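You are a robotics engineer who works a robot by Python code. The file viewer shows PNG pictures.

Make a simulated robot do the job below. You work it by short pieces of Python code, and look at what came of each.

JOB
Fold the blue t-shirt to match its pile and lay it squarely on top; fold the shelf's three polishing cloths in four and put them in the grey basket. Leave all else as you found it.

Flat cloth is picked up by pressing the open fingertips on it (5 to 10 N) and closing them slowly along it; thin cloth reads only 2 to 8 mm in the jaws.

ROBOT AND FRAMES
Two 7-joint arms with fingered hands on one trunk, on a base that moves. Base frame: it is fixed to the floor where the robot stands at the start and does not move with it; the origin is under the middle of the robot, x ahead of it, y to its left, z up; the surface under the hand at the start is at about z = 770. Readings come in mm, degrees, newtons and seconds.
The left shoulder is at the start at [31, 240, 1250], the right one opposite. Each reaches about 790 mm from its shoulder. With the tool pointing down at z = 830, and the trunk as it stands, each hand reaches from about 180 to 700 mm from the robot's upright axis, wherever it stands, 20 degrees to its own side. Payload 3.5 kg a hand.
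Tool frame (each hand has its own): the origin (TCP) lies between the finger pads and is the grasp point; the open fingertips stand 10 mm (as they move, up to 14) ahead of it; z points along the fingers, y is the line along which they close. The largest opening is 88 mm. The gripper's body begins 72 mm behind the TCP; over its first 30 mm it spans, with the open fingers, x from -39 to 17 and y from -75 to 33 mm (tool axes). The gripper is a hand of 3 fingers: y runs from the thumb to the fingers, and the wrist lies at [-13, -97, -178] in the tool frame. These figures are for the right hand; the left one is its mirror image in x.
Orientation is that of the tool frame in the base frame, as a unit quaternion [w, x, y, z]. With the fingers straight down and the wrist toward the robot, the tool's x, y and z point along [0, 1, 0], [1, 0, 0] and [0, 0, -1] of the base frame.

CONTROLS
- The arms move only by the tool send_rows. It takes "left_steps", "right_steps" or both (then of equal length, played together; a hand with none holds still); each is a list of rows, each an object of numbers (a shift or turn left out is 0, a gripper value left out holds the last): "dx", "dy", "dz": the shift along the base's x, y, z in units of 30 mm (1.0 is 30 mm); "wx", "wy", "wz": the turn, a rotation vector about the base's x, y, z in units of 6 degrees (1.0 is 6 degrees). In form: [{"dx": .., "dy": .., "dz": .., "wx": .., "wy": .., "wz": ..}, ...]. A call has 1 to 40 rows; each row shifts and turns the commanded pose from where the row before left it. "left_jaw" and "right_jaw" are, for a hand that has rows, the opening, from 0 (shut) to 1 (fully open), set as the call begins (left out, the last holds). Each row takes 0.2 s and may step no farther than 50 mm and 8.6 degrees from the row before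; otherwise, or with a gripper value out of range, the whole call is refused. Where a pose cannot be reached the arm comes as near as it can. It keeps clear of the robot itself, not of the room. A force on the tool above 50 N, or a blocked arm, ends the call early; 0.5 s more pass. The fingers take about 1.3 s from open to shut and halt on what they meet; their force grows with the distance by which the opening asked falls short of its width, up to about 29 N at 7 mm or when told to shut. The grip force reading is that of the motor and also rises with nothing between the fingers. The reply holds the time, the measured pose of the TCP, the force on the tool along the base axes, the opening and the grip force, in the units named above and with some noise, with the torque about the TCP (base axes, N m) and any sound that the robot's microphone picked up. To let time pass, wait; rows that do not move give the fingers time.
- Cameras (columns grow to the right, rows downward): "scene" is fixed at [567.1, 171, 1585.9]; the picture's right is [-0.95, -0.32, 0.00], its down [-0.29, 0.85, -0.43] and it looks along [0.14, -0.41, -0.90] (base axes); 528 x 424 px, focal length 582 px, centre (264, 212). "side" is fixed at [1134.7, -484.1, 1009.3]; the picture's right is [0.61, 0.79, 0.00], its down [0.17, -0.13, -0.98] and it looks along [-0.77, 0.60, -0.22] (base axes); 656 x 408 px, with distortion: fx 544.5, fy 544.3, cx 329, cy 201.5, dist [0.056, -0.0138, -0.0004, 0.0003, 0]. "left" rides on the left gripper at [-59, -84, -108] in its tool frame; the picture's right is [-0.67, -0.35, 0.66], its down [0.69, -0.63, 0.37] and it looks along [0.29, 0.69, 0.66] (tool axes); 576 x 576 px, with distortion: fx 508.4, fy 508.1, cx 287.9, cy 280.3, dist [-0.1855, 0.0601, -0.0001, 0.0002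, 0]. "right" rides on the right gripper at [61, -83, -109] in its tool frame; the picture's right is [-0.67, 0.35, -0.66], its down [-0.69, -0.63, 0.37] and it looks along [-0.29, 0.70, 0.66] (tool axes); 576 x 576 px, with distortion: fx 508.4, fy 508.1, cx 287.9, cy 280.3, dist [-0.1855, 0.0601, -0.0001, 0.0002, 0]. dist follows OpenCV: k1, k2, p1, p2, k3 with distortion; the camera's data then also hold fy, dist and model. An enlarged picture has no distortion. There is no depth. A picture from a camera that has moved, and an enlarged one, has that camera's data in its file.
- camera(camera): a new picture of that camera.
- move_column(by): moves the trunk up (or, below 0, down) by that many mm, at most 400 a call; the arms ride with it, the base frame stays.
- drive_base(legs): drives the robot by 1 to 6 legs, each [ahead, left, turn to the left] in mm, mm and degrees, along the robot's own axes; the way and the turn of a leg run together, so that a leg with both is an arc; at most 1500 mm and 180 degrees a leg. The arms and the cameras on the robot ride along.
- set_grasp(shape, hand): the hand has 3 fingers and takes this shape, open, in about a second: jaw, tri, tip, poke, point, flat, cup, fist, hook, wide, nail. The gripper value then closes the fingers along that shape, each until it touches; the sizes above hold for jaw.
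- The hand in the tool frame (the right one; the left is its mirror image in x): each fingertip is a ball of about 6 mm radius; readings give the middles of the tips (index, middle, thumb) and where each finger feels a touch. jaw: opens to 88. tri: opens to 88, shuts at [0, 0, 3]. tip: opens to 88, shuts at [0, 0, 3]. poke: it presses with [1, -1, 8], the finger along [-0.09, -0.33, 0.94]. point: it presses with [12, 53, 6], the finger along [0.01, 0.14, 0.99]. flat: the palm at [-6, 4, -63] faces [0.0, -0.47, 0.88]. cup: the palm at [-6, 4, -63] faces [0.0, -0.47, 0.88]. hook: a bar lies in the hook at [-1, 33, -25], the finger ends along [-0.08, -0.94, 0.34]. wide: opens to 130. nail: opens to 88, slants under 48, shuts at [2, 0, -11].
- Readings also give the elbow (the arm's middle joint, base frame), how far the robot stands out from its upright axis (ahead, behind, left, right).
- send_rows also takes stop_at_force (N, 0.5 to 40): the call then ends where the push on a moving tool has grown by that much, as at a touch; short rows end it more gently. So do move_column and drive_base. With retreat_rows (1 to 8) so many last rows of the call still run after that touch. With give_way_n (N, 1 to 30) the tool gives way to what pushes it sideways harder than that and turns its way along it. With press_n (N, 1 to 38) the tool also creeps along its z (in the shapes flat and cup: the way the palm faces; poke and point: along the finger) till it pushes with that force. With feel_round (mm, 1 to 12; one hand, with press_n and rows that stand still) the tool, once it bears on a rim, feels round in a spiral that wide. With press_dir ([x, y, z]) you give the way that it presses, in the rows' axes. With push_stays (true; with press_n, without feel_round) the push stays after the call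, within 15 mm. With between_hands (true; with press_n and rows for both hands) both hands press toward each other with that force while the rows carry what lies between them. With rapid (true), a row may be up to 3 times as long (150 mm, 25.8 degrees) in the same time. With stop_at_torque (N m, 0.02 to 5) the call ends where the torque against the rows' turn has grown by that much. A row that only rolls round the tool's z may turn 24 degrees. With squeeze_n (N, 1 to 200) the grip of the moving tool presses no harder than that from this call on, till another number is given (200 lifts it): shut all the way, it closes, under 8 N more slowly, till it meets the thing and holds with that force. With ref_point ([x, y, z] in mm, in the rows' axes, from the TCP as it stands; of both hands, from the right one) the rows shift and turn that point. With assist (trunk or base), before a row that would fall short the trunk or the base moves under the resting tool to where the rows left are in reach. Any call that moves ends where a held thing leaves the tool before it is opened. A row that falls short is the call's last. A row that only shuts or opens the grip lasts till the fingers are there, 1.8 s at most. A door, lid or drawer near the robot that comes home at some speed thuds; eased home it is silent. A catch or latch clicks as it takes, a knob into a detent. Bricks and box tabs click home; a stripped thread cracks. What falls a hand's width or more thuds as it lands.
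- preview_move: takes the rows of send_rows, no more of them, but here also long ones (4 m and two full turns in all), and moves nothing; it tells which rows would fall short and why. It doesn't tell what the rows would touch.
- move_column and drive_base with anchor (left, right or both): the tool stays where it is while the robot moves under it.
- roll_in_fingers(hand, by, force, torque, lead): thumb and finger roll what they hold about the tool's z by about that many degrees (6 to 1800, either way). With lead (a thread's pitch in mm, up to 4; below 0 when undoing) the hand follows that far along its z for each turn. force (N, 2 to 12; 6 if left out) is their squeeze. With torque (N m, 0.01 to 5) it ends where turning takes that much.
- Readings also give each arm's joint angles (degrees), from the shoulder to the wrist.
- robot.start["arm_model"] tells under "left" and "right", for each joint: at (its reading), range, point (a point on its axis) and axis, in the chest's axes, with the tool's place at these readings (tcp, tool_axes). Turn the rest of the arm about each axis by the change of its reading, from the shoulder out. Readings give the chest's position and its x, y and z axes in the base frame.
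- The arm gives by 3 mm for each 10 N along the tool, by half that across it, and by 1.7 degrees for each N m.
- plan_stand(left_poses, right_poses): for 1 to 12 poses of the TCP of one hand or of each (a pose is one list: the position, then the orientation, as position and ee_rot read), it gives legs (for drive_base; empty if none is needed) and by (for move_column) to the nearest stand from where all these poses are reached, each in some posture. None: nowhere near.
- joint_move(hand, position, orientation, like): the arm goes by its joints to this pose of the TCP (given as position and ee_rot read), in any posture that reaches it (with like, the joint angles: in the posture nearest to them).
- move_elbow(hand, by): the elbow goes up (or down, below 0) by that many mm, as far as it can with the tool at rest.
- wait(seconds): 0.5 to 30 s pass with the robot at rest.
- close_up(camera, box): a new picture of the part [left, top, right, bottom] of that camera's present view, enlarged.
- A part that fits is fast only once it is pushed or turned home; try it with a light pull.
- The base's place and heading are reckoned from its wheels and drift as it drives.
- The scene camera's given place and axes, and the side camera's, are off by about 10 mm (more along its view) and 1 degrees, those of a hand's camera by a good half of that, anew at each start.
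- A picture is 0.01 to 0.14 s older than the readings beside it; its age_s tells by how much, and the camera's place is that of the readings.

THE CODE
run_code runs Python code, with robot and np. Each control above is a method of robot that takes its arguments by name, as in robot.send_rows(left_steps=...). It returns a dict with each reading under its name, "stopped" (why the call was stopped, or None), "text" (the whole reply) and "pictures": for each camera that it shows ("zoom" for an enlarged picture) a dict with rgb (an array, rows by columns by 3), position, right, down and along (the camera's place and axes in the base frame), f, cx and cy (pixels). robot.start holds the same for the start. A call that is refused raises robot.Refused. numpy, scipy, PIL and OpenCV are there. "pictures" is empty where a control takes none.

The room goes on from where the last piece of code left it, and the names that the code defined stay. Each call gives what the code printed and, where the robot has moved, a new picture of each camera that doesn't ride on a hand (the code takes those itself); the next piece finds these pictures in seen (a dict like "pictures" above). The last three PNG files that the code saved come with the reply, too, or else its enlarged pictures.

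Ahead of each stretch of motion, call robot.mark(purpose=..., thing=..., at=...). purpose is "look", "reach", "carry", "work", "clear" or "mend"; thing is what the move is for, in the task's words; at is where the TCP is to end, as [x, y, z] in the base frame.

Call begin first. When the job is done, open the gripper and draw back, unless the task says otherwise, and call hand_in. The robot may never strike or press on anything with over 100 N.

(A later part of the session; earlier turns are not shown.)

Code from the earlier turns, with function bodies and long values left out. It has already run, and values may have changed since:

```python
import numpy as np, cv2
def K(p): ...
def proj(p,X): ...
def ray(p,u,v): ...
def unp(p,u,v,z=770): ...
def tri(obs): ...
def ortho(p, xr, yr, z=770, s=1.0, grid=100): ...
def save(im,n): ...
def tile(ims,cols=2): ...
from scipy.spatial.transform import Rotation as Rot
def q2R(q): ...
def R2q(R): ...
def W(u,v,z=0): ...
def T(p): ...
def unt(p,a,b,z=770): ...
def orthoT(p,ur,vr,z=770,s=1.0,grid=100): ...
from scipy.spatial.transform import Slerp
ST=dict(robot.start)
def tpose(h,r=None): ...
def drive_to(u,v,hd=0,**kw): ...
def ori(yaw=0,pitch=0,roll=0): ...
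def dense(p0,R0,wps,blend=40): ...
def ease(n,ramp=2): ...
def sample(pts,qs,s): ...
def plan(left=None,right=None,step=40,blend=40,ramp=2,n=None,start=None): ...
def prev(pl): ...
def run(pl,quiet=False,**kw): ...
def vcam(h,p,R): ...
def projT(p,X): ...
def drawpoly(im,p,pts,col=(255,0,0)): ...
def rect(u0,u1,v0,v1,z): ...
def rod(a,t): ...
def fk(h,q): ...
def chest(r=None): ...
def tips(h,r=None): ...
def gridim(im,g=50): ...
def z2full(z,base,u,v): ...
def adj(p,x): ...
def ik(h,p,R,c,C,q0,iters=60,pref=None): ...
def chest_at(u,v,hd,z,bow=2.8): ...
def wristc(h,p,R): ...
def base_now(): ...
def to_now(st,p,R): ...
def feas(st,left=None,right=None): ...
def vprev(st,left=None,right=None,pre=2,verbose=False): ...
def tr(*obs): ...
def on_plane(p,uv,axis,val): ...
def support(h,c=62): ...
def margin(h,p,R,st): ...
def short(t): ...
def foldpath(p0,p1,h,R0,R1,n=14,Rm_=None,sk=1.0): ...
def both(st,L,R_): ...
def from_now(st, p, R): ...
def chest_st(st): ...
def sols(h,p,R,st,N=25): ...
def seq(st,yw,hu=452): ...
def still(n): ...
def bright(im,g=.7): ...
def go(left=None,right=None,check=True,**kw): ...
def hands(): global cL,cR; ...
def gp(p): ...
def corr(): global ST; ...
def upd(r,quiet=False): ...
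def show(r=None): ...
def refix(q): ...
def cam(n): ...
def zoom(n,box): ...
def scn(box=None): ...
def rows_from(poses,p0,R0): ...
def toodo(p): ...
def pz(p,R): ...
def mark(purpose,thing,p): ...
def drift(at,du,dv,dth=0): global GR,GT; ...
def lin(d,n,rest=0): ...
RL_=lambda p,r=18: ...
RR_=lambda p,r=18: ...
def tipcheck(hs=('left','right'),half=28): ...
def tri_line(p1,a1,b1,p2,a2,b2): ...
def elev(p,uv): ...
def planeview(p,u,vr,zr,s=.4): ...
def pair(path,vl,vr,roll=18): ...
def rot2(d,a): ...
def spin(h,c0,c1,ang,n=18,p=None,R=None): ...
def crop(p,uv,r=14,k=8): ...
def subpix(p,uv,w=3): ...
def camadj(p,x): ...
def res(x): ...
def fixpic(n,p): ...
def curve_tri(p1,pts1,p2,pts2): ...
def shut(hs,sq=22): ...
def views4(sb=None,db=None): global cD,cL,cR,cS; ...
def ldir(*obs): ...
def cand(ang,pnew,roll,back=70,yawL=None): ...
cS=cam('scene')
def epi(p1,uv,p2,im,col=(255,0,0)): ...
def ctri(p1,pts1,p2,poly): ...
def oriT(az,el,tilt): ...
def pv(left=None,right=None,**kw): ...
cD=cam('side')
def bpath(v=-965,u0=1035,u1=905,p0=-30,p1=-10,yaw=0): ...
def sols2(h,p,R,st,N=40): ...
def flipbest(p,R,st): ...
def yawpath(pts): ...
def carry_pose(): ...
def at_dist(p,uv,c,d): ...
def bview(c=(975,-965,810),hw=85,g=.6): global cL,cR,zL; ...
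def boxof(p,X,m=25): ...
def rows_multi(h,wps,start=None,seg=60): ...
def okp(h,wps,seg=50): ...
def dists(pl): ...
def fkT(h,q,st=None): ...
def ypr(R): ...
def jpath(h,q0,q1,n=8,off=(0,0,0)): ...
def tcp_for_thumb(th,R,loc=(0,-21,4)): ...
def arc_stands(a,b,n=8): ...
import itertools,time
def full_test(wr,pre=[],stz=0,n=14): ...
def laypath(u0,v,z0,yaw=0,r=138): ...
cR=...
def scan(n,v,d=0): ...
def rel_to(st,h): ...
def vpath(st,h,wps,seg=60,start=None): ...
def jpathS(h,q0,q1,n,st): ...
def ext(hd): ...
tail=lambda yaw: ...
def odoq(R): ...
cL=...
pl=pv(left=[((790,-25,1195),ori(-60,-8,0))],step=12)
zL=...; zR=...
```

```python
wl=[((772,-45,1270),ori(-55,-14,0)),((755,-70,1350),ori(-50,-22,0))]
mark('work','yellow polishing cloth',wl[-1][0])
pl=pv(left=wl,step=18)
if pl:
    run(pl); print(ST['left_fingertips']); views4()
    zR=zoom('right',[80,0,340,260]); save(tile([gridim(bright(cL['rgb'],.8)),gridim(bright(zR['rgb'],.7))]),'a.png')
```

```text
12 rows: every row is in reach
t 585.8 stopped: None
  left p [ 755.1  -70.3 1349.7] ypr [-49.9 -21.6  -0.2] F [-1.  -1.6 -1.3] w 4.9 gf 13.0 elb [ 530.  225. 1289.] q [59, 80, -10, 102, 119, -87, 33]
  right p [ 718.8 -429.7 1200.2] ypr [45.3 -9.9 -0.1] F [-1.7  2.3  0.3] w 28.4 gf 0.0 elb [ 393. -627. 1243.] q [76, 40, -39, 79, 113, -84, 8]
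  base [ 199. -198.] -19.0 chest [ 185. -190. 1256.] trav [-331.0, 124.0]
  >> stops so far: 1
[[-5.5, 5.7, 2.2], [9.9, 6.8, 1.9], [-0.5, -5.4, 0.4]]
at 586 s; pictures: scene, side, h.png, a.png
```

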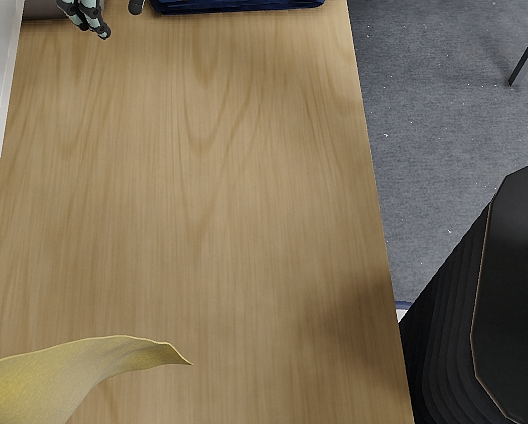

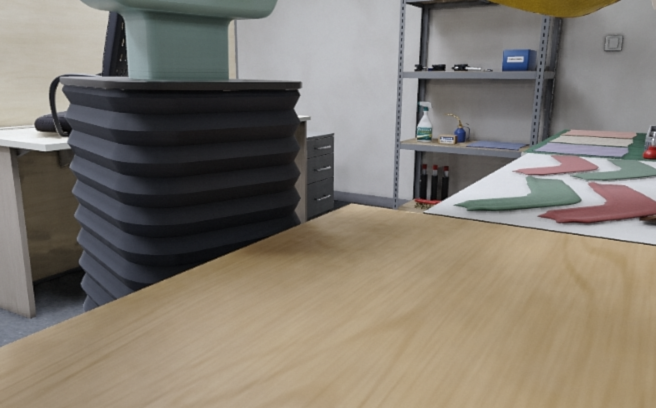

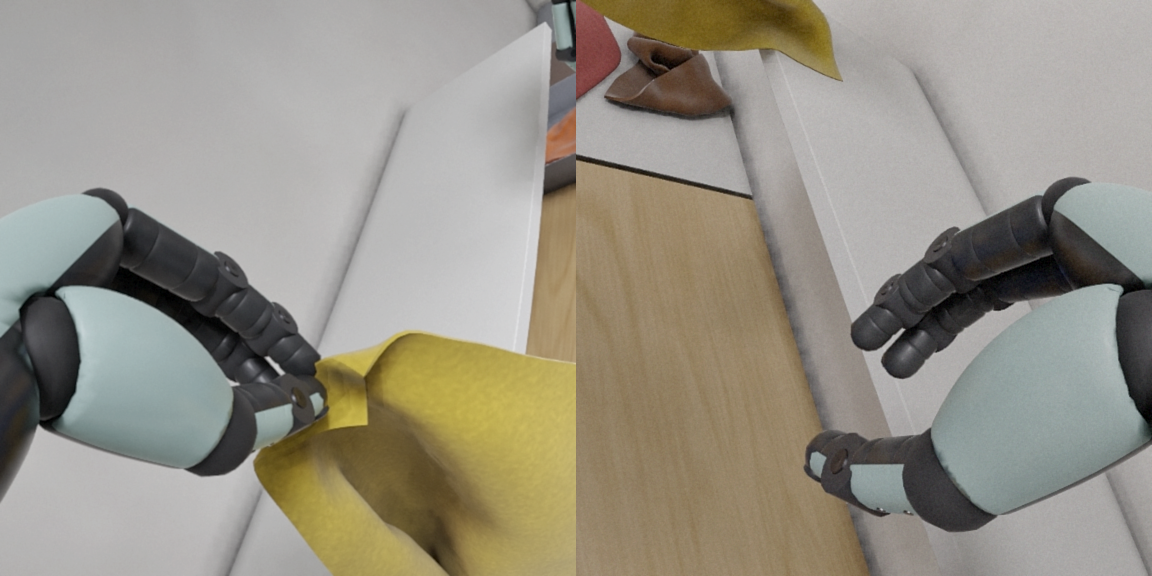

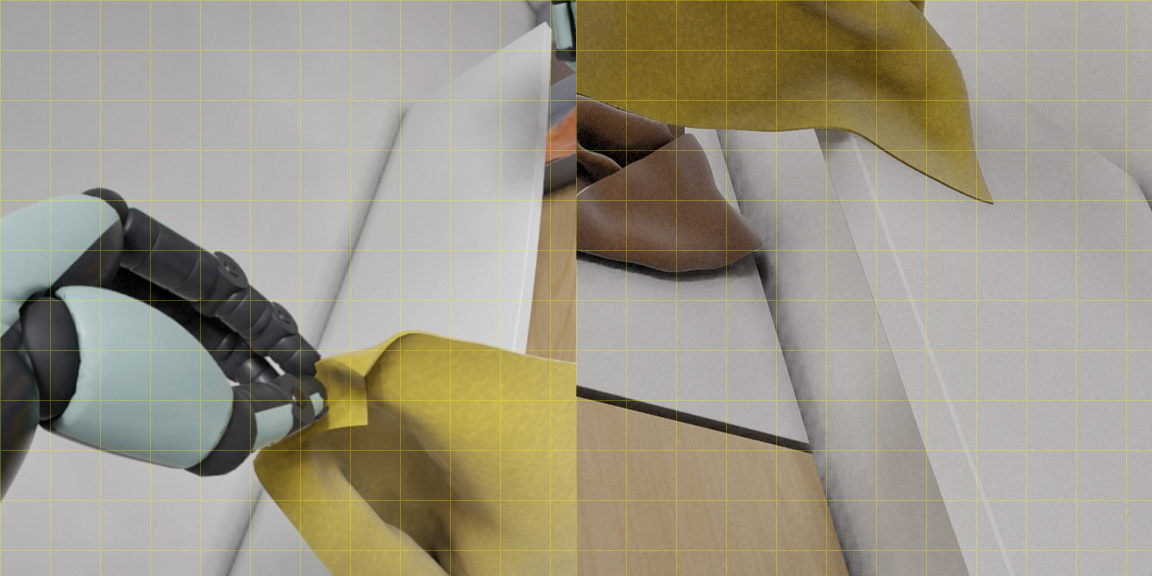

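```python
time.sleep(1.5); views4()
zS=scn([0,290,220,424]); zD=zoom('side',[400,0,656,159])
save(tile([gridim(bright(zS['rgb'],.8)),gridim(bright(zD['rgb'],.7))]),'a.png'); print(zS['rgb'].shape,zD['rgb'].shape)
```

```text
(424, 528, 3) (412, 656, 3)
at 586 s; pictures: h.png, a.png
```

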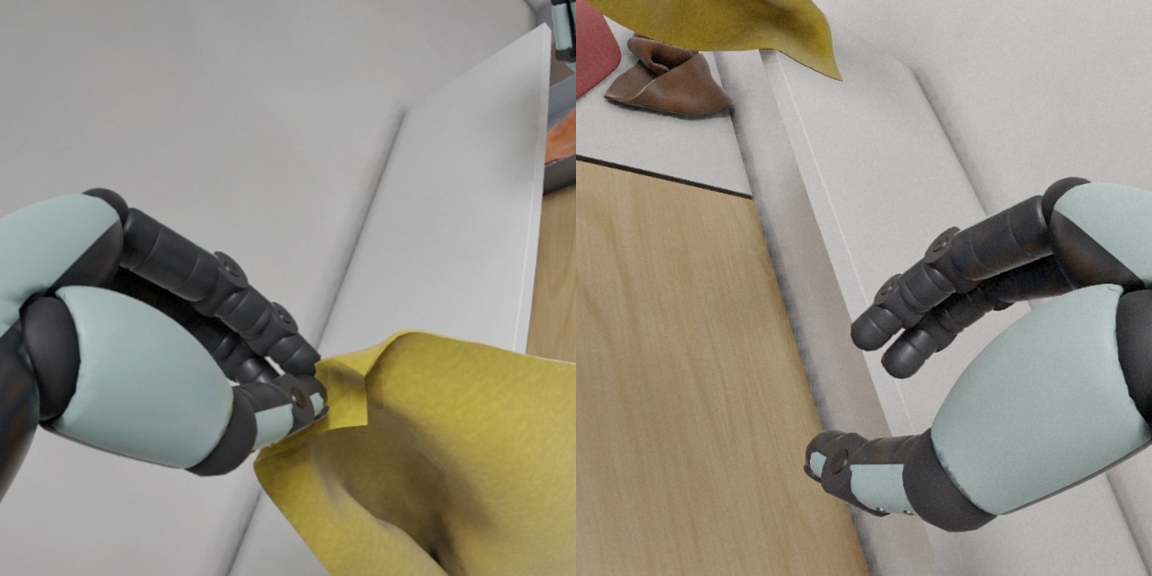

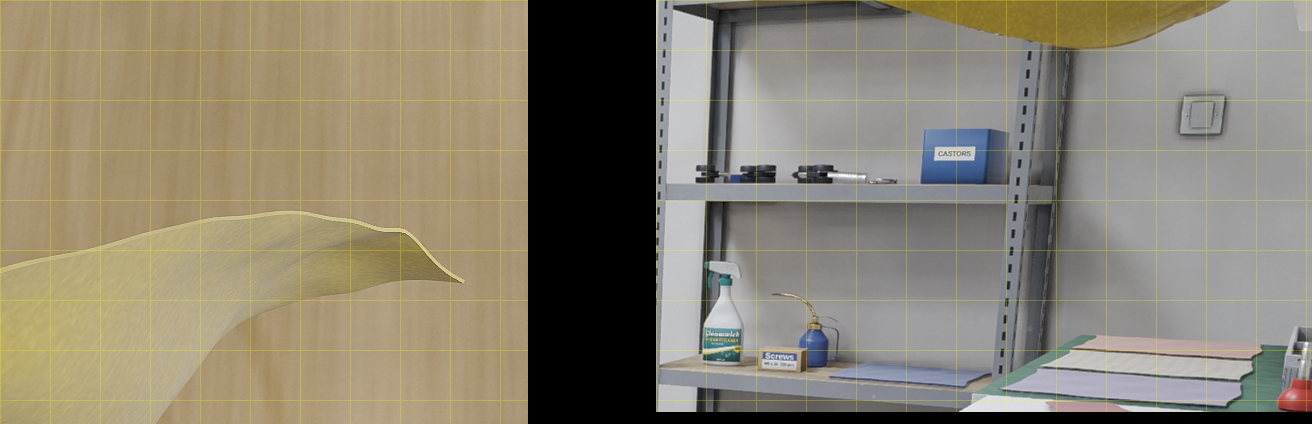

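```python
gL=tpose('left')[0]; Cc=on_plane(cR,(266,80),2,1112); print('C',Cc.round())
for d in (262,272,282): print(d,at_dist(zS,(464,282),gL,d))
for d in (280,295): print('from C',d,at_dist(zS,(464,282),Cc,d))
zR=zoom('right',[0,0,280,280]); save(gridim(bright(zR['rgb'],.7)),'a.png')
print('BC edge right x side'); e1=ctri(cR,[(20,2),(50,19),(85,37),(120,49),(160,52),(190,49)],zD,[(228,2),(280,18),(330,31),(380,42),(430,48),(480,39),(530,17),(572,1)])
print('BC edge scene x side'); e2=ctri(zS,[(420,280),(380,284),(330,295),(280,305),(240,322),(200,362),(160,418)],zD,[(228,2),(280,18),(330,31),(380,42),(430,48),(480,39),(530,17),(572,1)])
print('BC edge scene x right'); e3=ctri(zS,[(420,280),(380,284),(330,295),(280,305),(240,322),(200,362),(160,418)],cR,[(15,0),(50,19),(85,37),(120,49),(160,52),(190,49)])
```

```text
C [ 938. -107. 1112.]
262 [array([ 598.,  -43., 1558.]), array([ 649., -130., 1118.])]
272 [array([ 597.,  -40., 1569.]), array([ 650., -132., 1106.])]
282 [array([ 596.,  -38., 1580.]), array([ 652., -135., 1095.])]
from C 280 ('miss', 288)
from C 295 [array([ 646., -124., 1149.]), array([ 660., -149., 1021.])]
BC edge right x side
(20, 2) [ 707.  -138.  1095.4] 0.1 [293.  21.]
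(50, 19) [ 731.5 -131.1 1088.5] 0.0 [348.  35.]
(85, 37) [ 762.7 -124.3 1082.3] 0.0 [418.  47.]
(120, 49) [ 791.3 -124.2 1085.1] 0.0 [485.  37.]
(160, 52) [ 821.1 -122.9 1097. ] 0.0 [560.   6.]
(190, 49) [ 832.2 -125.2 1105.8] 9.7 [572.   1.]
BC edge scene x side
(420, 280) [ 669.7 -133.1 1106.8] 4.0 [228.   2.]
(380, 284) [ 680.3 -133.9 1104.7] 0.1 [241.   6.]
(330, 295) [ 699.  -132.4 1098.2] 0.0 [279.  18.]
(280, 305) [ 718.2 -131.1 1092.3] 0.1 [320.  28.]
(240, 322) [ 733.2 -126.7 1088.3] 0.1 [353.  36.]
(200, 362) [ 747.4 -114.1 1085.6] 0.1 [388.  43.]
(160, 418) [ 760.3  -96.  1084.7] 0.1 [422.  47.]
BC edge scene x right
(420, 280) [ 685.1 -140.1 1095.2] 17.6 [15.  0.]
(380, 284) [ 692.8 -138.2 1094.2] 10.7 [15.  0.]
(330, 295) [ 702.6 -134.  1092.4] 2.3 [15.  0.]
(280, 305) [ 718.7 -131.6 1090. ] 0.1 [33. 10.]
(240, 322) [ 733.8 -127.1 1086. ] 0.0 [51. 20.]
(200, 362) [ 749.7 -115.3 1077.8] 0.1 [65. 27.]
(160, 418) [ 766.2  -98.2 1066.5] 0.1 [76. 32.]
at 586 s; pictures: a.png
```

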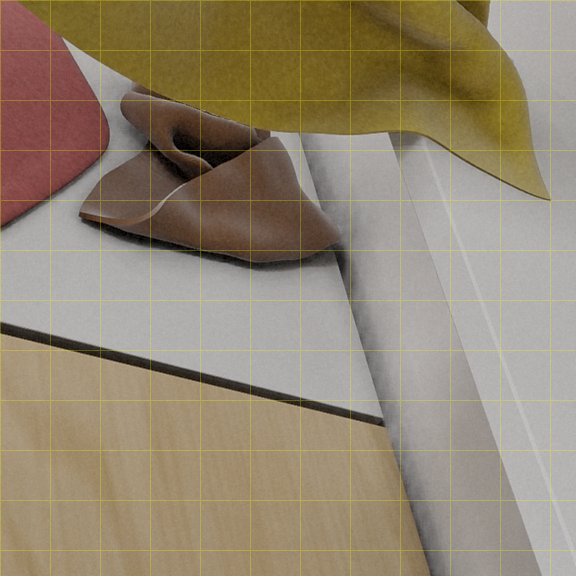

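```python
B=np.array([649.5,-131,1114]); b=np.array([680.3,-133.9,1104.7])-B; b/=np.linalg.norm(b); print('b',b.round(2))
o=T(zS['position'])
for uv in [(440,266),(420,245),(403,230),(350,221),(300,212)]:
    d=T(ray(zS,*uv)); t=(B-o)@b/(d@b); X=o+t*d; print(uv,X.round(),np.linalg.norm(X-B).round(),[on_plane(zS,uv,2,z).round().tolist() for z in (1130,1160)])
print('upper AB edge'); ctri(zS,[(0,270),(100,250),(200,221)],cL,[(410,332),(450,338),(500,349),(540,357),(575,362)])
for az,el in [(0,15),(15,15),(30,10)]:
    Rb=oriT(az,el,270); dz=Rb.apply([0,0,1]); g=np.array([668,-135,1125])
    w=[((640,-300,1170),oriT(az+25,45,240)),(g-70*dz,Rb),(g,Rb),((660,-250,1160),oriT(az+40,35,245)),((650,-400,1150),ori(25,-20,0))]
    ss=sols2('right',g,Rb,base_now(),30)
    print(az,el,ypr(Rb),okp('right',w,seg=35)[1][:160]); 
    for m,q,e in sorted(ss,key=lambda s:-s[0])[:2]: print('   ',round(m),q.round(),e.round())
```

```text
b [ 0.95 -0.09 -0.29]
(440, 266) [ 655. -133. 1134.] 21.0 [[656.0, -134.0, 1130.0], [652.0, -127.0, 1160.0]]
(420, 245) [ 660. -137. 1149.] 37.0 [[663.0, -141.0, 1130.0], [658.0, -134.0, 1160.0]]
(403, 230) [ 663. -139. 1162.] 50.0 [[668.0, -146.0, 1130.0], [664.0, -139.0, 1160.0]]
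(350, 221) [ 674. -135. 1195.] 84.0 [[686.0, -151.0, 1130.0], [680.0, -143.0, 1160.0]]
(300, 212) [ 682. -131. 1222.] 113.0 [[704.0, -155.0, 1130.0], [697.0, -147.0, 1160.0]]
upper AB edge
(0, 270) [ 721.7  -99.2 1314.2] 0.0 [481. 345.]
(100, 250) [ 712.2 -108.9 1285.7] 0.0 [560. 360.]
(200, 221) [ 697.4 -109.6 1287.7] 8.9 [575. 362.]
0 15 [-90.   0.  75.] right hand would fall short: row 18, 19, 20, 21 (row 18: the arm would meet the robot's body; short by 20.0 mm and 6.0 degrees; another posture of the arm reach
    4 [107. -19. -95.  66. 157. 149. -37.] [ 439. -298. 1270.]
    3 [  98.  -19.  -88.   66.   95. -161.  -93.] [ 441. -310. 1238.]
15 15 [-75.   0.  75.] right hand would fall short: row 19, 20, 21 (row 19: the arm would meet the robot's body; short by 9.0 mm and 3.0 degrees; another posture of the arm reaches th
    14 [  94.   -9.  -88.   84.   71. -144. -111.] [ 458. -364. 1233.]
    14 [  91.   -9.  -86.   84.   69. -145. -113.] [ 457. -366. 1223.]
30 10 [-60.  -0.  80.] right hand would fall short: row 21 (row 21: the arm would meet the robot's body; short by 9.0 mm and 0.0 degrees; another posture of the arm reaches the last p
    22 [ 103.   -1. -100.   95.   57. -121. -113.] [ 466. -390. 1285.]
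    22 [  73.   -1.  -80.   95.   26. -121. -145.] [ 442. -426. 1149.]
at 586 s; pictures: scene, side
```

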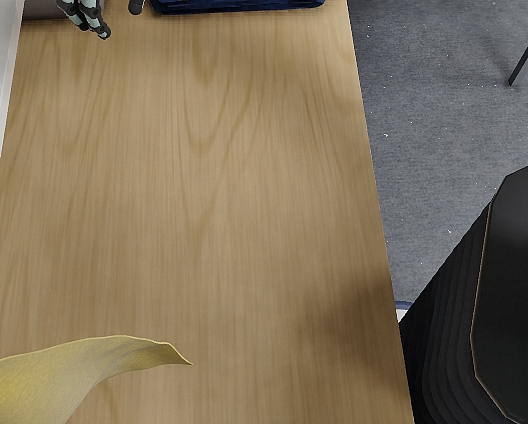

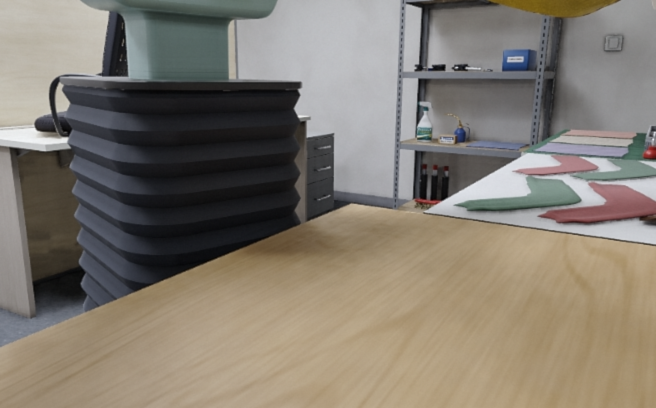

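```python
g=np.array([671,-135,1125.])
for az,el in [(30,15),(30,35),(40,15),(40,30),(50,20),(20,45)]:
    Rb=oriT(az,el,270)
    w=[((650,-300,1175),oriT(az+15,(el+80)/2,235)),(g+[-45,-30,12],Rb),(g+[-32,0,8],Rb),(g,Rb),((665,-250,1160),oriT(az+40,40,245)),((660,-400,1150),ori(25,-20,0))]
    ss=sols2('right',g,Rb,base_now(),30)
    print(az,el,ypr(Rb),okp('right',w,seg=28)[1][:160]); 
    for m,q,e in sorted(ss,key=lambda s:-s[0])[:1]: print('   ',round(m),q.round(),e.round())
```

```text
30 15 [-60.  -0.  75.] right hand would fall short: row 21 (row 21: the arm would meet the robot's body; short by 3.0 mm and 0.0 degrees; another posture of the arm reaches the last p
    24 [  91.    1.  -89.   96.   50. -123. -130.] [ 465. -416. 1234.]
30 35 [-60.  -0.  55.] right hand would fall short: row 20, 21 (row 20: the arm would meet the robot's body; short by 8.0 mm and 1.0 degrees; another posture of the arm reaches the la
    25 [ 104.    2.  -88.   93.   73. -114. -143.] [ 466. -401. 1302.]
40 15 [-50.   0.  75.] every row is in reach
    30 [  94.    7.  -93.  101.   41. -107. -135.] [ 467. -443. 1256.]
40 30 [-50.  -0.  60.] every row is in reach
    27 [ 106.    8.  -94.  100.   60.  -99. -145.] [ 465. -425. 1320.]
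50 20 [-40.  -0.  70.] every row is in reach
    32 [ 104.   12. -100.  105.   38.  -88. -140.] [ 465. -455. 1313.]
20 45 [-70.   0.  45.] right hand would fall short: row 18, 19, 20 (row 18: the arm would meet the robot's body; short by 7.0 mm and 3.0 degrees; another posture of the arm reaches th
    19 [ 116.   -4.  -92.   81.   96. -112. -144.] [ 451. -351. 1345.]
at 586 s; pictures: scene, side
```

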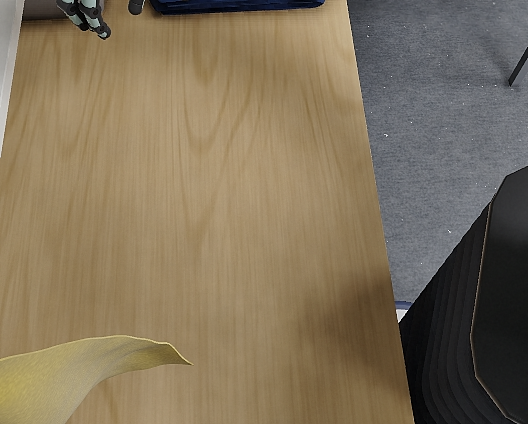

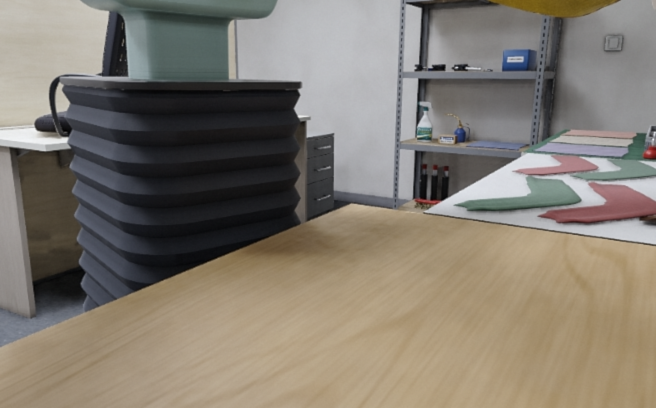

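```python
Rb=oriT(40,15,270)
w=[((650,-300,1175),oriT(55,48,235)),(g+[-48,-18,10],Rb)]
pl=pv(right=w,step=38,blend=50)
if pl:
    mark('reach','yellow polishing cloth',g); run(pl,right_jaw=.45); print(tips('right').round()); views4()
    zS=scn([110,290,290,424]); im=bright(zS['rgb'],.8).copy()
    for X,q in zip(tips('right'),projT(zS,tips('right'))): cv2.circle(im,(int(q[0]),int(q[1])),int(6*zS['f']/np.linalg.norm(X-T(zS['position']))),(255,0,0),1)
    save(tile([gridim(im),gridim(bright(cR['rgb'],.7))]),'a.png')
```

```text
19 rows: every row is in reach
t 590.6 stopped: None
  left p [ 755.   -70.1 1349.4] ypr [-49.9 -21.7  -0.2] F [-1.3 -0.2 -2.4] w 4.9 gf 12.5 elb [ 533.  223. 1286.] q [59, 79, -10, 102, 119, -88, 33]
  right p [ 622.7 -152.9 1135. ] ypr [-50.2   0.2  74.9] F [-4.3  1.1  3.1] w 38.9 gf 0.1 elb [ 338. -419. 1017.] q [38, -5, -60, 113, -2, -100, 161]
  base [ 199. -198.] -19.0 chest [ 185. -188. 1255.] trav [-331.0, 124.0]
  >> stops so far: 1
[[ 644. -169. 1139.]
 [ 639. -172. 1125.]
 [ 607. -131. 1134.]]
at 591 s; pictures: scene, side, h.png, a.png
```

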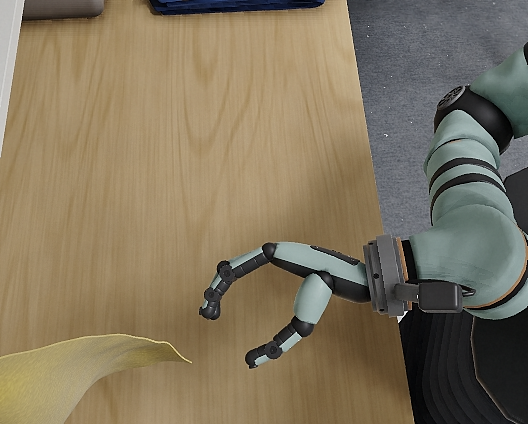

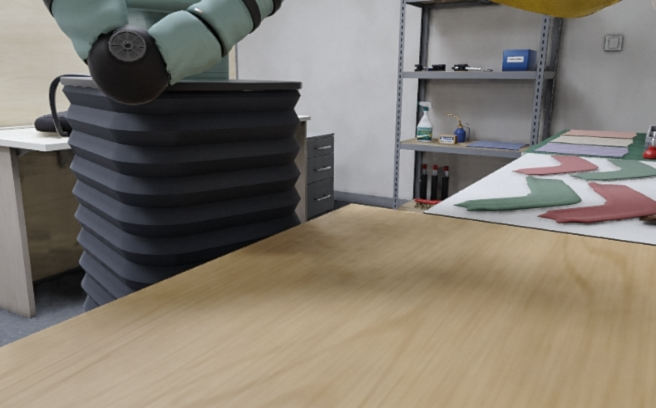

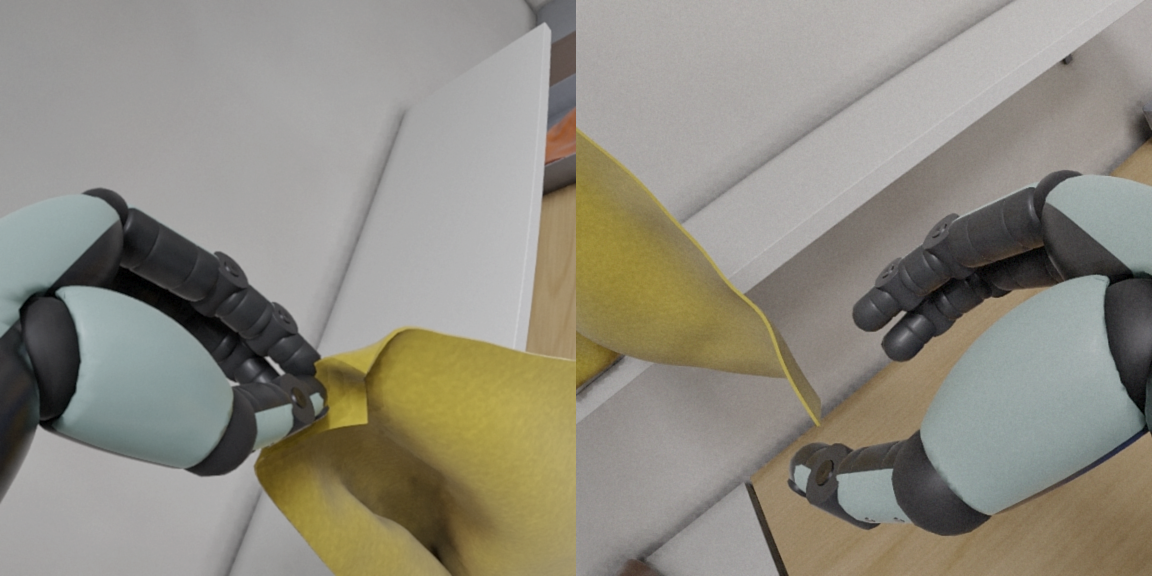

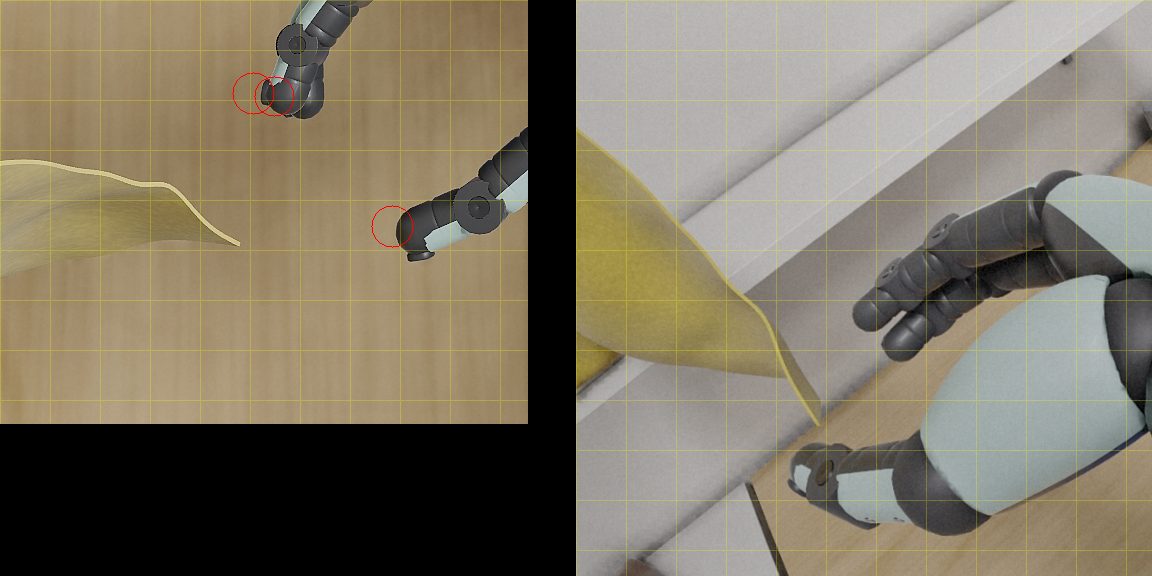

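```python
drift((625,-150),-8,1); cR=cam('right'); print(tips('right').round(1),base_now())
print('B',tr((zS,240,244),(cR,243,425)))
ab=ctri(zS,[(220,234),(200,216),(175,189),(140,183),(100,173),(30,161)],cR,[(243,425),(225,398),(205,360),(190,320),(170,299),(140,268),(105,225),(60,178),(0,130)])
bc=ctri(zS,[(190,241),(150,241),(100,252)],cR,[(243,425),(244,400),(230,385),(210,378),(150,371),(100,364),(50,354)])
```

```text
[[ 635.8 -168.  1139.1]
 [ 631.4 -170.8 1125.3]
 [ 598.8 -129.9 1134.1]] (np.float64(190.90867195261413), np.float64(-196.53515352309745), np.float64(-19.0), np.float64(1255.0000000000002))
B (array([ 651.5, -133.5, 1104.8]), array([1.3, 1.3]))
(220, 234) [ 655.5 -134.4 1121.5] 0.0 [218. 386.]
(200, 216) [ 659.4 -137.  1133.7] 0.1 [202. 353.]
(175, 189) [ 662.8 -139.6 1156. ] 0.0 [169. 298.]
(140, 183) [ 669.  -137.7 1173. ] 0.0 [132. 258.]
(100, 173) [ 675.8 -136.5 1190.2] 0.0 [ 96. 216.]
(30, 161) [ 684.4 -130.3 1225. ] 1.1 [ 14. 142.]
(190, 241) [ 666.8 -137.1 1101.5] 0.0 [244. 402.]
(150, 241) [ 677.9 -136.8 1104.2] 0.4 [231. 386.]
(100, 252) [ 694.2 -136.3 1093.5] 0.8 [231. 386.]
at 591 s; pictures: none, as the robot has not moved
```

```python
g=np.array([671,-138,1121.])
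pl=pv(right=[((636,-139,1124),Rb),(g,Rb)],step=14,blend=10)
if pl:
    mark('reach','yellow polishing cloth',g); run(pl,quiet=True)
    zS0=scn([110,290,290,424])
    r=upd(robot.send_rows(right_steps=still(1),right_jaw=0,squeeze_n=11),True)
    if ST['right_finger_force']<8: r=upd(robot.send_rows(right_steps=still(2)),True)
    show(); print(ST['right_fingertips']); views4(); zS=scn([110,290,290,424]); zR=zoom('right',[170,280,370,480])
    save(tile([bright(zS0['rgb'],.8),bright(zS['rgb'],.8),bright(zR['rgb'],.7)],3),'a.png')
```

```text
7 rows: every row is in reach
t 594.9 stopped: None
  left p [ 747.3  -69.1 1349.3] ypr [-49.9 -21.7  -0.2] F [-1.2 -0.7 -2.2] w 4.9 gf 12.7 elb [ 525.  224. 1286.] q [59, 79, -10, 102, 119, -88, 33]
  right p [ 670.8 -138.2 1120.7] ypr [-50.2  -0.1  75.2] F [-3.6  1.3  2.6] w 0.0 gf 10.7 elb [ 377. -432. 1061.] q [51, -3, -62, 100, 2, -94, 172]
  base [ 191. -197.] -19.0 chest [ 177. -187. 1256.] trav [-331.0, 124.0]
  >> stops so far: 1
[[3.0, 2.5, 3.3], [-10.3, 1.2, 2.6], [-0.1, -8.9, 3.4]]
at 596 s; pictures: scene, side, h.png, a.png
```

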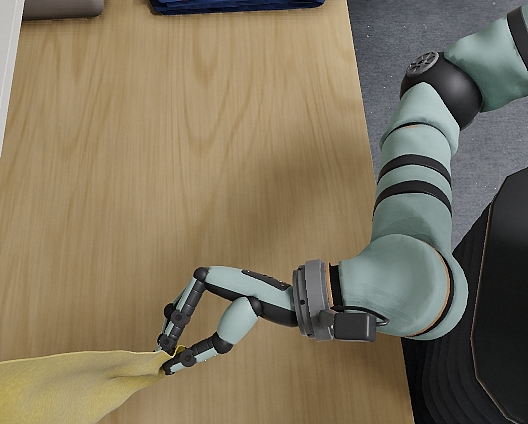

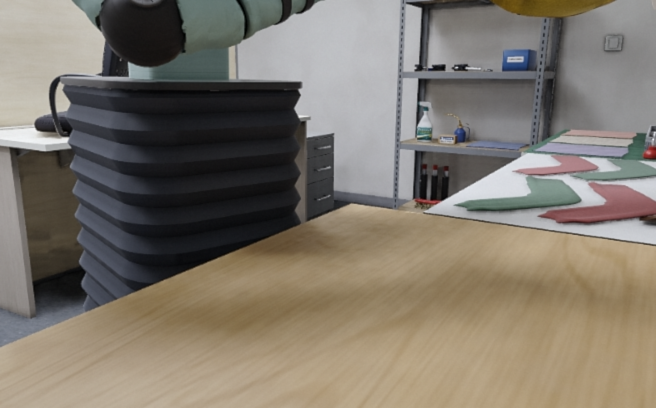

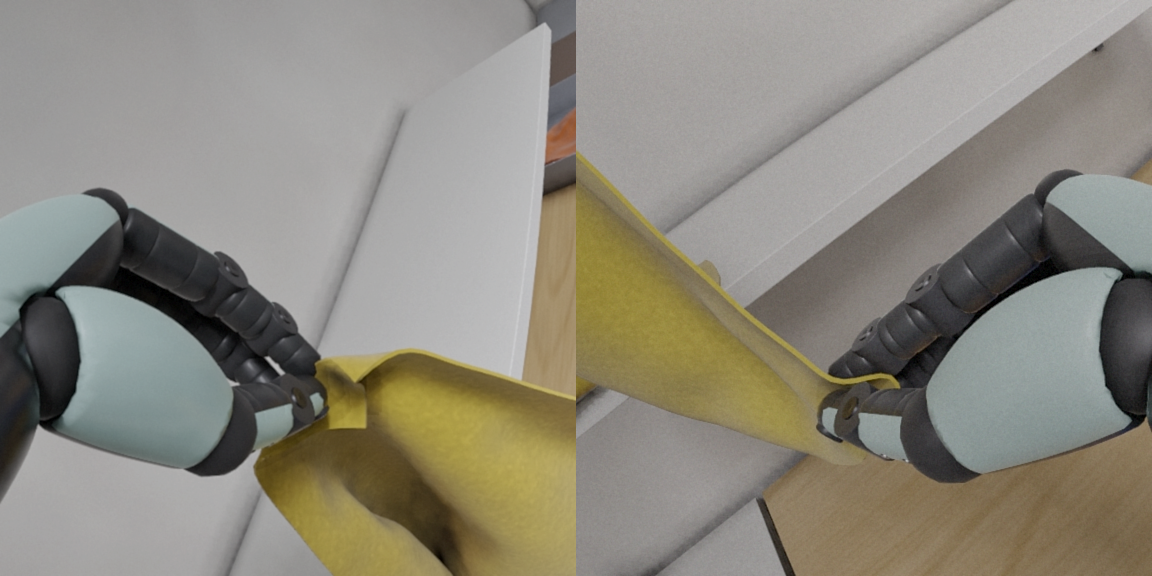

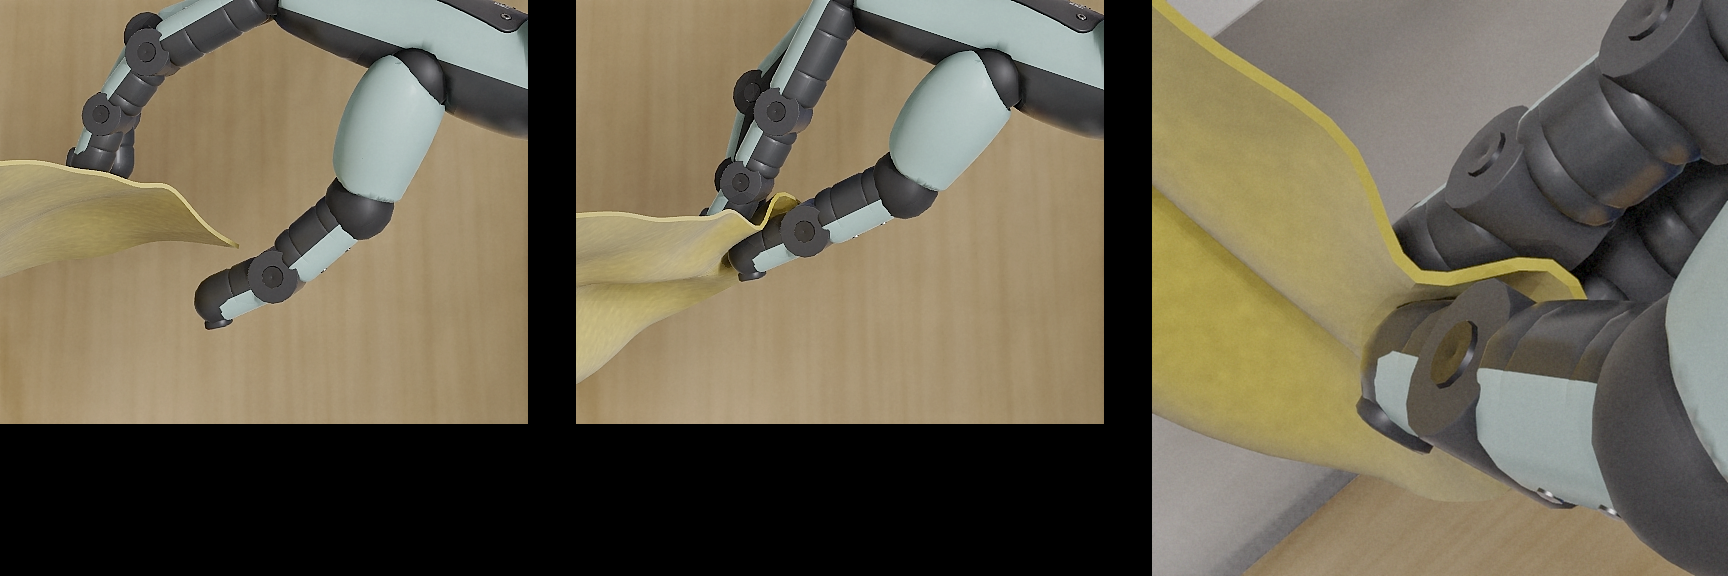

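```python
n0=base_now(); HD=-17.
aF=np.array([np.cos(np.radians(HD)),np.sin(np.radians(HD)),0]); lF=np.array([-aF[1],aF[0],0]); OF=np.array([n0[0],n0[1],0])
def Fp(x,y,z): return OF+aF*x+lF*y+[0,0,z]
def pair(x,z,pit,c=-55,hw=122,yl=-15,yr=15): return (Fp(x,c+hw,z),ori(HD+yl,pit,0)),(Fp(x,c-hw,z),ori(HD+yr,pit,0))
pL0,RL0=tpose('left'); pR0,RR0=tpose('right')
def spread(endL,endR,mid=(0,0,25)):
    wl=[];wr=[]; d0=pL0-pR0; d1=endL[0]-endR[0]; m0=(pL0+pR0)/2; m1=(endL[0]+endR[0])/2
    for s in np.linspace(0,1,6)[1:]:
        d=d0*(1-s)+d1*s; d*=(np.linalg.norm(d0)*(1-s)+np.linalg.norm(d1)*s-14*np.sin(np.pi*s))/np.linalg.norm(d); m=m0*(1-s)+m1*s+np.array(mid)*np.sin(np.pi*s)
        wl.append((m+d/2,Slerp([0,1],Rot.concatenate([RL0,endL[1]]))(s))); wr.append((m-d/2,Slerp([0,1],Rot.concatenate([RR0,endR[1]]))(s)))
    return wl,wr
eL,eR=pair(440,1110,-10); print(eL[0].round(),eR[0].round())
wl,wr=spread(eL,eR)
seq=[pair(420,1050,-8),pair(470,1000,-8),pair(560,920,-15),pair(490,875,-25),pair(440,798,-32)]
print('L',okp('left',wl+[s[0] for s in seq],seg=30)); print('R',okp('right',wr+[s[1] for s in seq],seg=30))
pl=pv(left=wl,right=wr,step=30,blend=30)
if pl: print(dists(pl)[0])
```

```text
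[ 631. -261. 1110.] [ 560. -494. 1110.]
L (False, 'left hand would fall short: row 13, 14, 15, 16, 17, 18, 19, 20, 21, 22, 23, 24, 25, 26 (row 13: the arm would meet the other arm; short by 10.0 mm and 0.0 degrees; another posture of the arm reaches the last pose; with assist the robot looks for a place from which the rows are in reach)')
R (True, 'every row is in reach')
18 rows: every row is in reach
[248. 242. 233. 225. 217. 211. 206. 204. 203. 205. 208. 213. 218. 224.
 230. 237. 242. 244.]
at 596 s; pictures: scene, side
```

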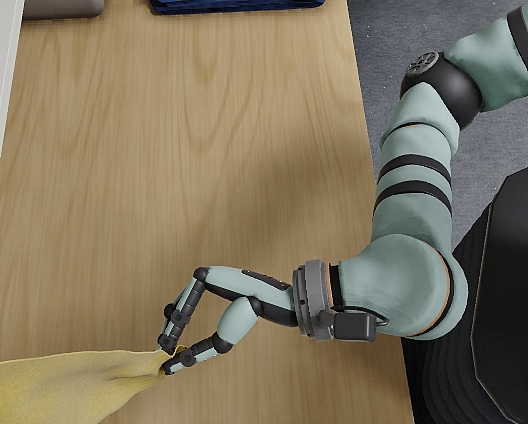

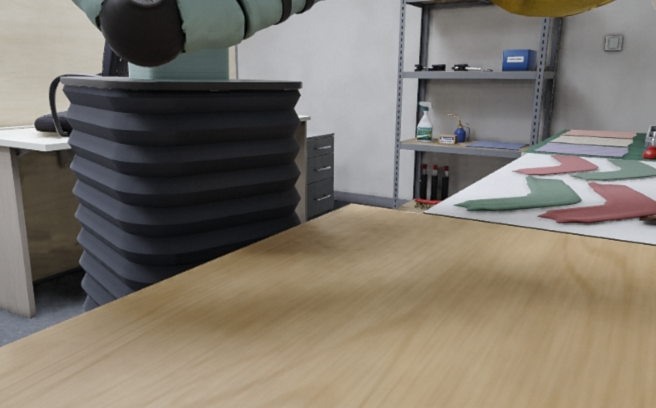

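```python
def ok2(wl,wr,sub=3):
    PL=[];PR=[]; a=[tpose('left')]+list(wl); b=[tpose('right')]+list(wr)
    for i in range(len(wl)):
        for s in np.arange(1,sub+1)/sub:
            for src,dst in ((a,PL),(b,PR)):
                dst.append((np.array(src[i][0])*(1-s)+np.array(src[i+1][0])*s,Slerp([0,1],Rot.concatenate([src[i][1],src[i+1][1]]))(s)))
    t=robot.preview_move(left_steps=rows_from(PL,*tpose('left')),right_steps=rows_from(PR,*tpose('right')))['text']
    return ' | '.join(l for l in t.split('\n') if 'fingertips' not in l)[:500]
print(ok2(wl+[s[0] for s in seq],wr+[s[1] for s in seq],4))
cen=Fp(495,-55,782); print(cen)
for m,q,e in sorted(sols2('right',cen,ori(HD+90,0,0),base_now(),30),key=lambda s:-s[0])[:3]: print(round(m),q.round(),e.round())
```

```text
every row is in reach
[ 648.19908239 -393.85590894  782.        ]
39 [  69.   18. -107.   41.  -38.   46.   75.] [ 410. -530. 1138.]
39 [  69.   18. -108.   41.  -37.   46.   74.] [ 410. -529. 1139.]
39 [ 66.  19. -97.  41. -53.  48.  79.] [ 402. -534. 1127.]
at 596 s; pictures: scene, side
```

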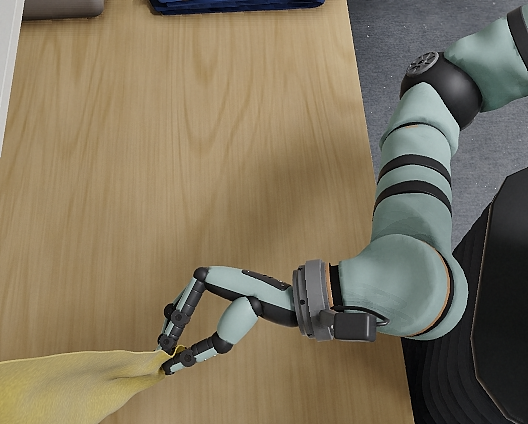

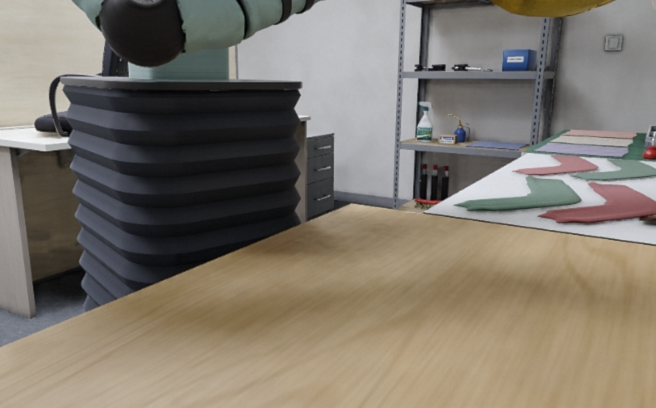

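```python
def plan2(wl,wr,step=30,blend=25,ramp=2):
    A=[tpose('left')]+list(wl); Bq=[tpose('right')]+list(wr); out={}
    Ls=[max(max(np.linalg.norm(np.array(S[i+1][0])-S[i][0]),np.degrees((S[i+1][1]*S[i][1].inv()).magnitude())*5.5) for S in (A,Bq)) for i in range(len(wl))]
    tk=np.r_[0,np.cumsum(np.maximum(Ls,1))]; t=np.linspace(0,tk[-1],int(tk[-1])+2); n=1
    while np.max(np.diff(np.r_[0,ease(n,ramp)]))*tk[-1]>step: n+=1
    for h,S in (('left',A),('right',Bq)):
        P=np.stack([np.interp(t,tk,[s[0][k] for s in S]) for k in range(3)],1); Q=Slerp(tk,Rot.concatenate([s[1] for s in S]))(np.clip(t,0,tk[-1])).as_quat()
        for i in range(1,len(Q)):
            if Q[i]@Q[i-1]<0: Q[i]*=-1
        X=np.hstack([P,Q]); Y=X.copy(); N=len(X)
        for i in range(N):
            k=min(blend,i,N-1-i); Y[i]=X[i-k:i+k+1].mean(0)
        out[h+'_steps']=rows_from(sample(Y[:,:3],Y[:,3:],ease(n,ramp)),*S[0])
    tx=robot.preview_move(**{k:v[:40] for k,v in out.items()})['text']; print(n,'rows:',tx.split('\n')[0][:300])
    return out if 'every row' in tx else None
pl=plan2(wl,wr,step=28)
if pl:
    print(dists(pl)[0]); mark('carry','yellow polishing cloth',eR[0]); run(pl); print(ST['left_fingertips'],ST['right_fingertips']); time.sleep(1); views4()
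```

```text
19 rows: every row is in reach
[249. 247. 244. 242. 239. 236. 235. 234. 232. 232. 232. 233. 233. 235.
 237. 239. 241. 243. 244.]
t 600.7 stopped: None
  left p [ 631.5 -260.4 1110.7] ypr [-32.3 -10.    0.3] F [-0.3 -1.5  2. ] w 4.9 gf 12.9 elb [ 593.   92. 1210.] q [66, 50, -54, 130, 75, -109, 106]
  right p [ 560.9 -494.5 1110. ] ypr [-2.2 -9.9  0.1] F [-3.4  1.5 -0.1] w 0.0 gf 11.2 elb [ 248. -712. 1205.] q [52, 64, -40, 132, 74, -92, 84]
  base [ 191. -197.] -19.0 chest [ 176. -190. 1257.] trav [-331.0, 124.0]
  >> stops so far: 1
[[-5.5, 5.7, 2.2], [9.9, 6.8, 1.9], [-0.5, -5.4, 0.4]] [[11.0, -0.3, 2.5], [-9.6, -1.2, 2.9], [1.6, -5.1, 2.1]]
at 602 s; pictures: scene, side, h.png
```

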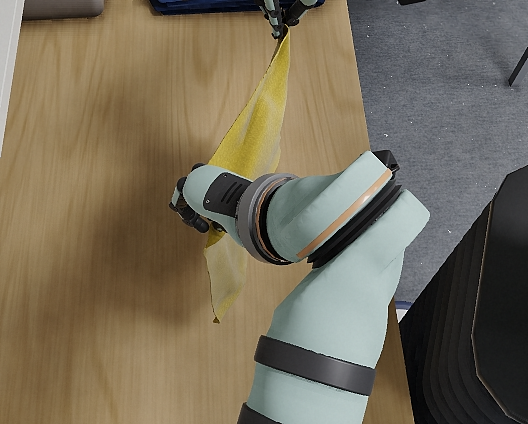

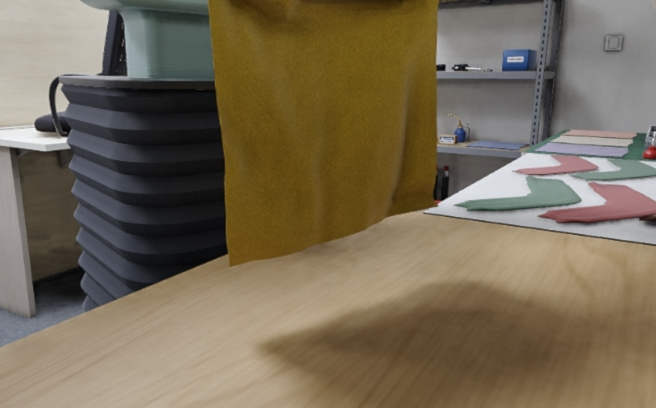

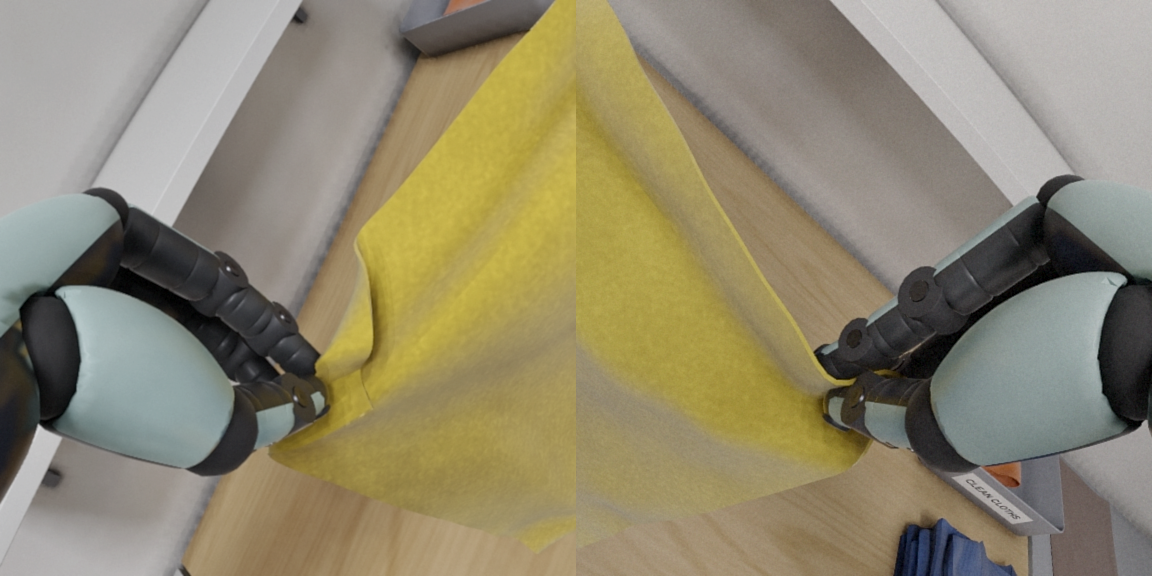

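```python
def toF(X): X=np.array(X,float); d=X-OF; return np.array([d@aF,d@lF,X[2]]).round()
D_,e=tr((cS,216,322),(cD,434,207)); print('D',D_,e,toF(D_))
print('D2',tr((cL,538,553),(cD,434,207)))
for x in (430,440,450):
    o=T(cD['position']); out=[]
    for uv in [(230,266),(300,252),(360,232),(434,207)]:
        d=T(ray(cD,*uv)); t=(x-(o-OF)@aF)/(d@aF); out.append(toF(o+t*d).tolist())
    print(x,out)
print(toF(tpose('left')[0]),toF(tpose('right')[0]))
```

```text
D [ 650.  -236.2  854.3] [0.3 0.3] [451.  96. 854.]
D2 (array([ 649.2, -230.2,  853.3]), array([0.9, 0.9]))
430 [[430.0, -190.0, 840.0], [430.0, -105.0, 835.0], [430.0, -15.0, 839.0], [430.0, 126.0, 846.0]]
440 [[440.0, -196.0, 844.0], [440.0, -113.0, 839.0], [440.0, -25.0, 843.0], [440.0, 112.0, 850.0]]
450 [[450.0, -203.0, 848.0], [450.0, -122.0, 843.0], [450.0, -36.0, 847.0], [450.0, 98.0, 854.0]]
[ 440.   68. 1111.] [ 441. -177. 1110.]
at 602 s; pictures: none, as the robot has not moved
```

```python
def pair(x,z,pit,c=-55,hw=119,yl=-15,yr=15,dzl=-6): return (Fp(x,c+hw,z+dzl),ori(HD+yl,pit,0)),(Fp(x,c-hw,z),ori(HD+yr,pit,0))
seq=[pair(418,1060,-8),pair(420,1034,-8),pair(465,995,-8),pair(562,908,-12)]
pl=plan2([s[0] for s in seq],[s[1] for s in seq],step=18,blend=12)
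if pl:
    mark('work','yellow polishing cloth',seq[-1][1][0]); run(pl,squeeze_n=9); print(ST['left_fingertips'],ST['right_fingertips']); views4()
    zS=scn([130,110,400,370]); save(gridim(bright(zS['rgb'],.8)),'b.png')
```

```text
18 rows: every row is in reach
t 606.1 stopped: None
  left p [ 746.  -299.7  901.5] ypr [-31.9 -12.   -0.2] F [-0.5 -0.1  0.3] w 3.6 gf 8.4 elb [ 566.   54. 1115.] q [53, 36, -67, 89, 34, -62, 84]
  right p [ 677.5 -527.8  907.9] ypr [ -2.  -12.1  -0.2] F [-1.8  0.6 -0.2] w 0.0 gf 9.1 elb [ 281. -649. 1096.] q [42, 43, -51, 91, 39, -54, 59]
  base [ 191. -197.] -19.0 chest [ 177. -190. 1256.] trav [-331.0, 124.0]
  >> stops so far: 1
[[-5.6, 5.3, 3.7], [9.5, 6.2, 3.1], [-1.0, -5.0, 1.3]] [[7.1, 2.2, 2.6], [-8.3, -2.6, 2.8], [0.4, -5.5, 2.1]]
at 607 s; pictures: scene, side, h.png, b.png
```

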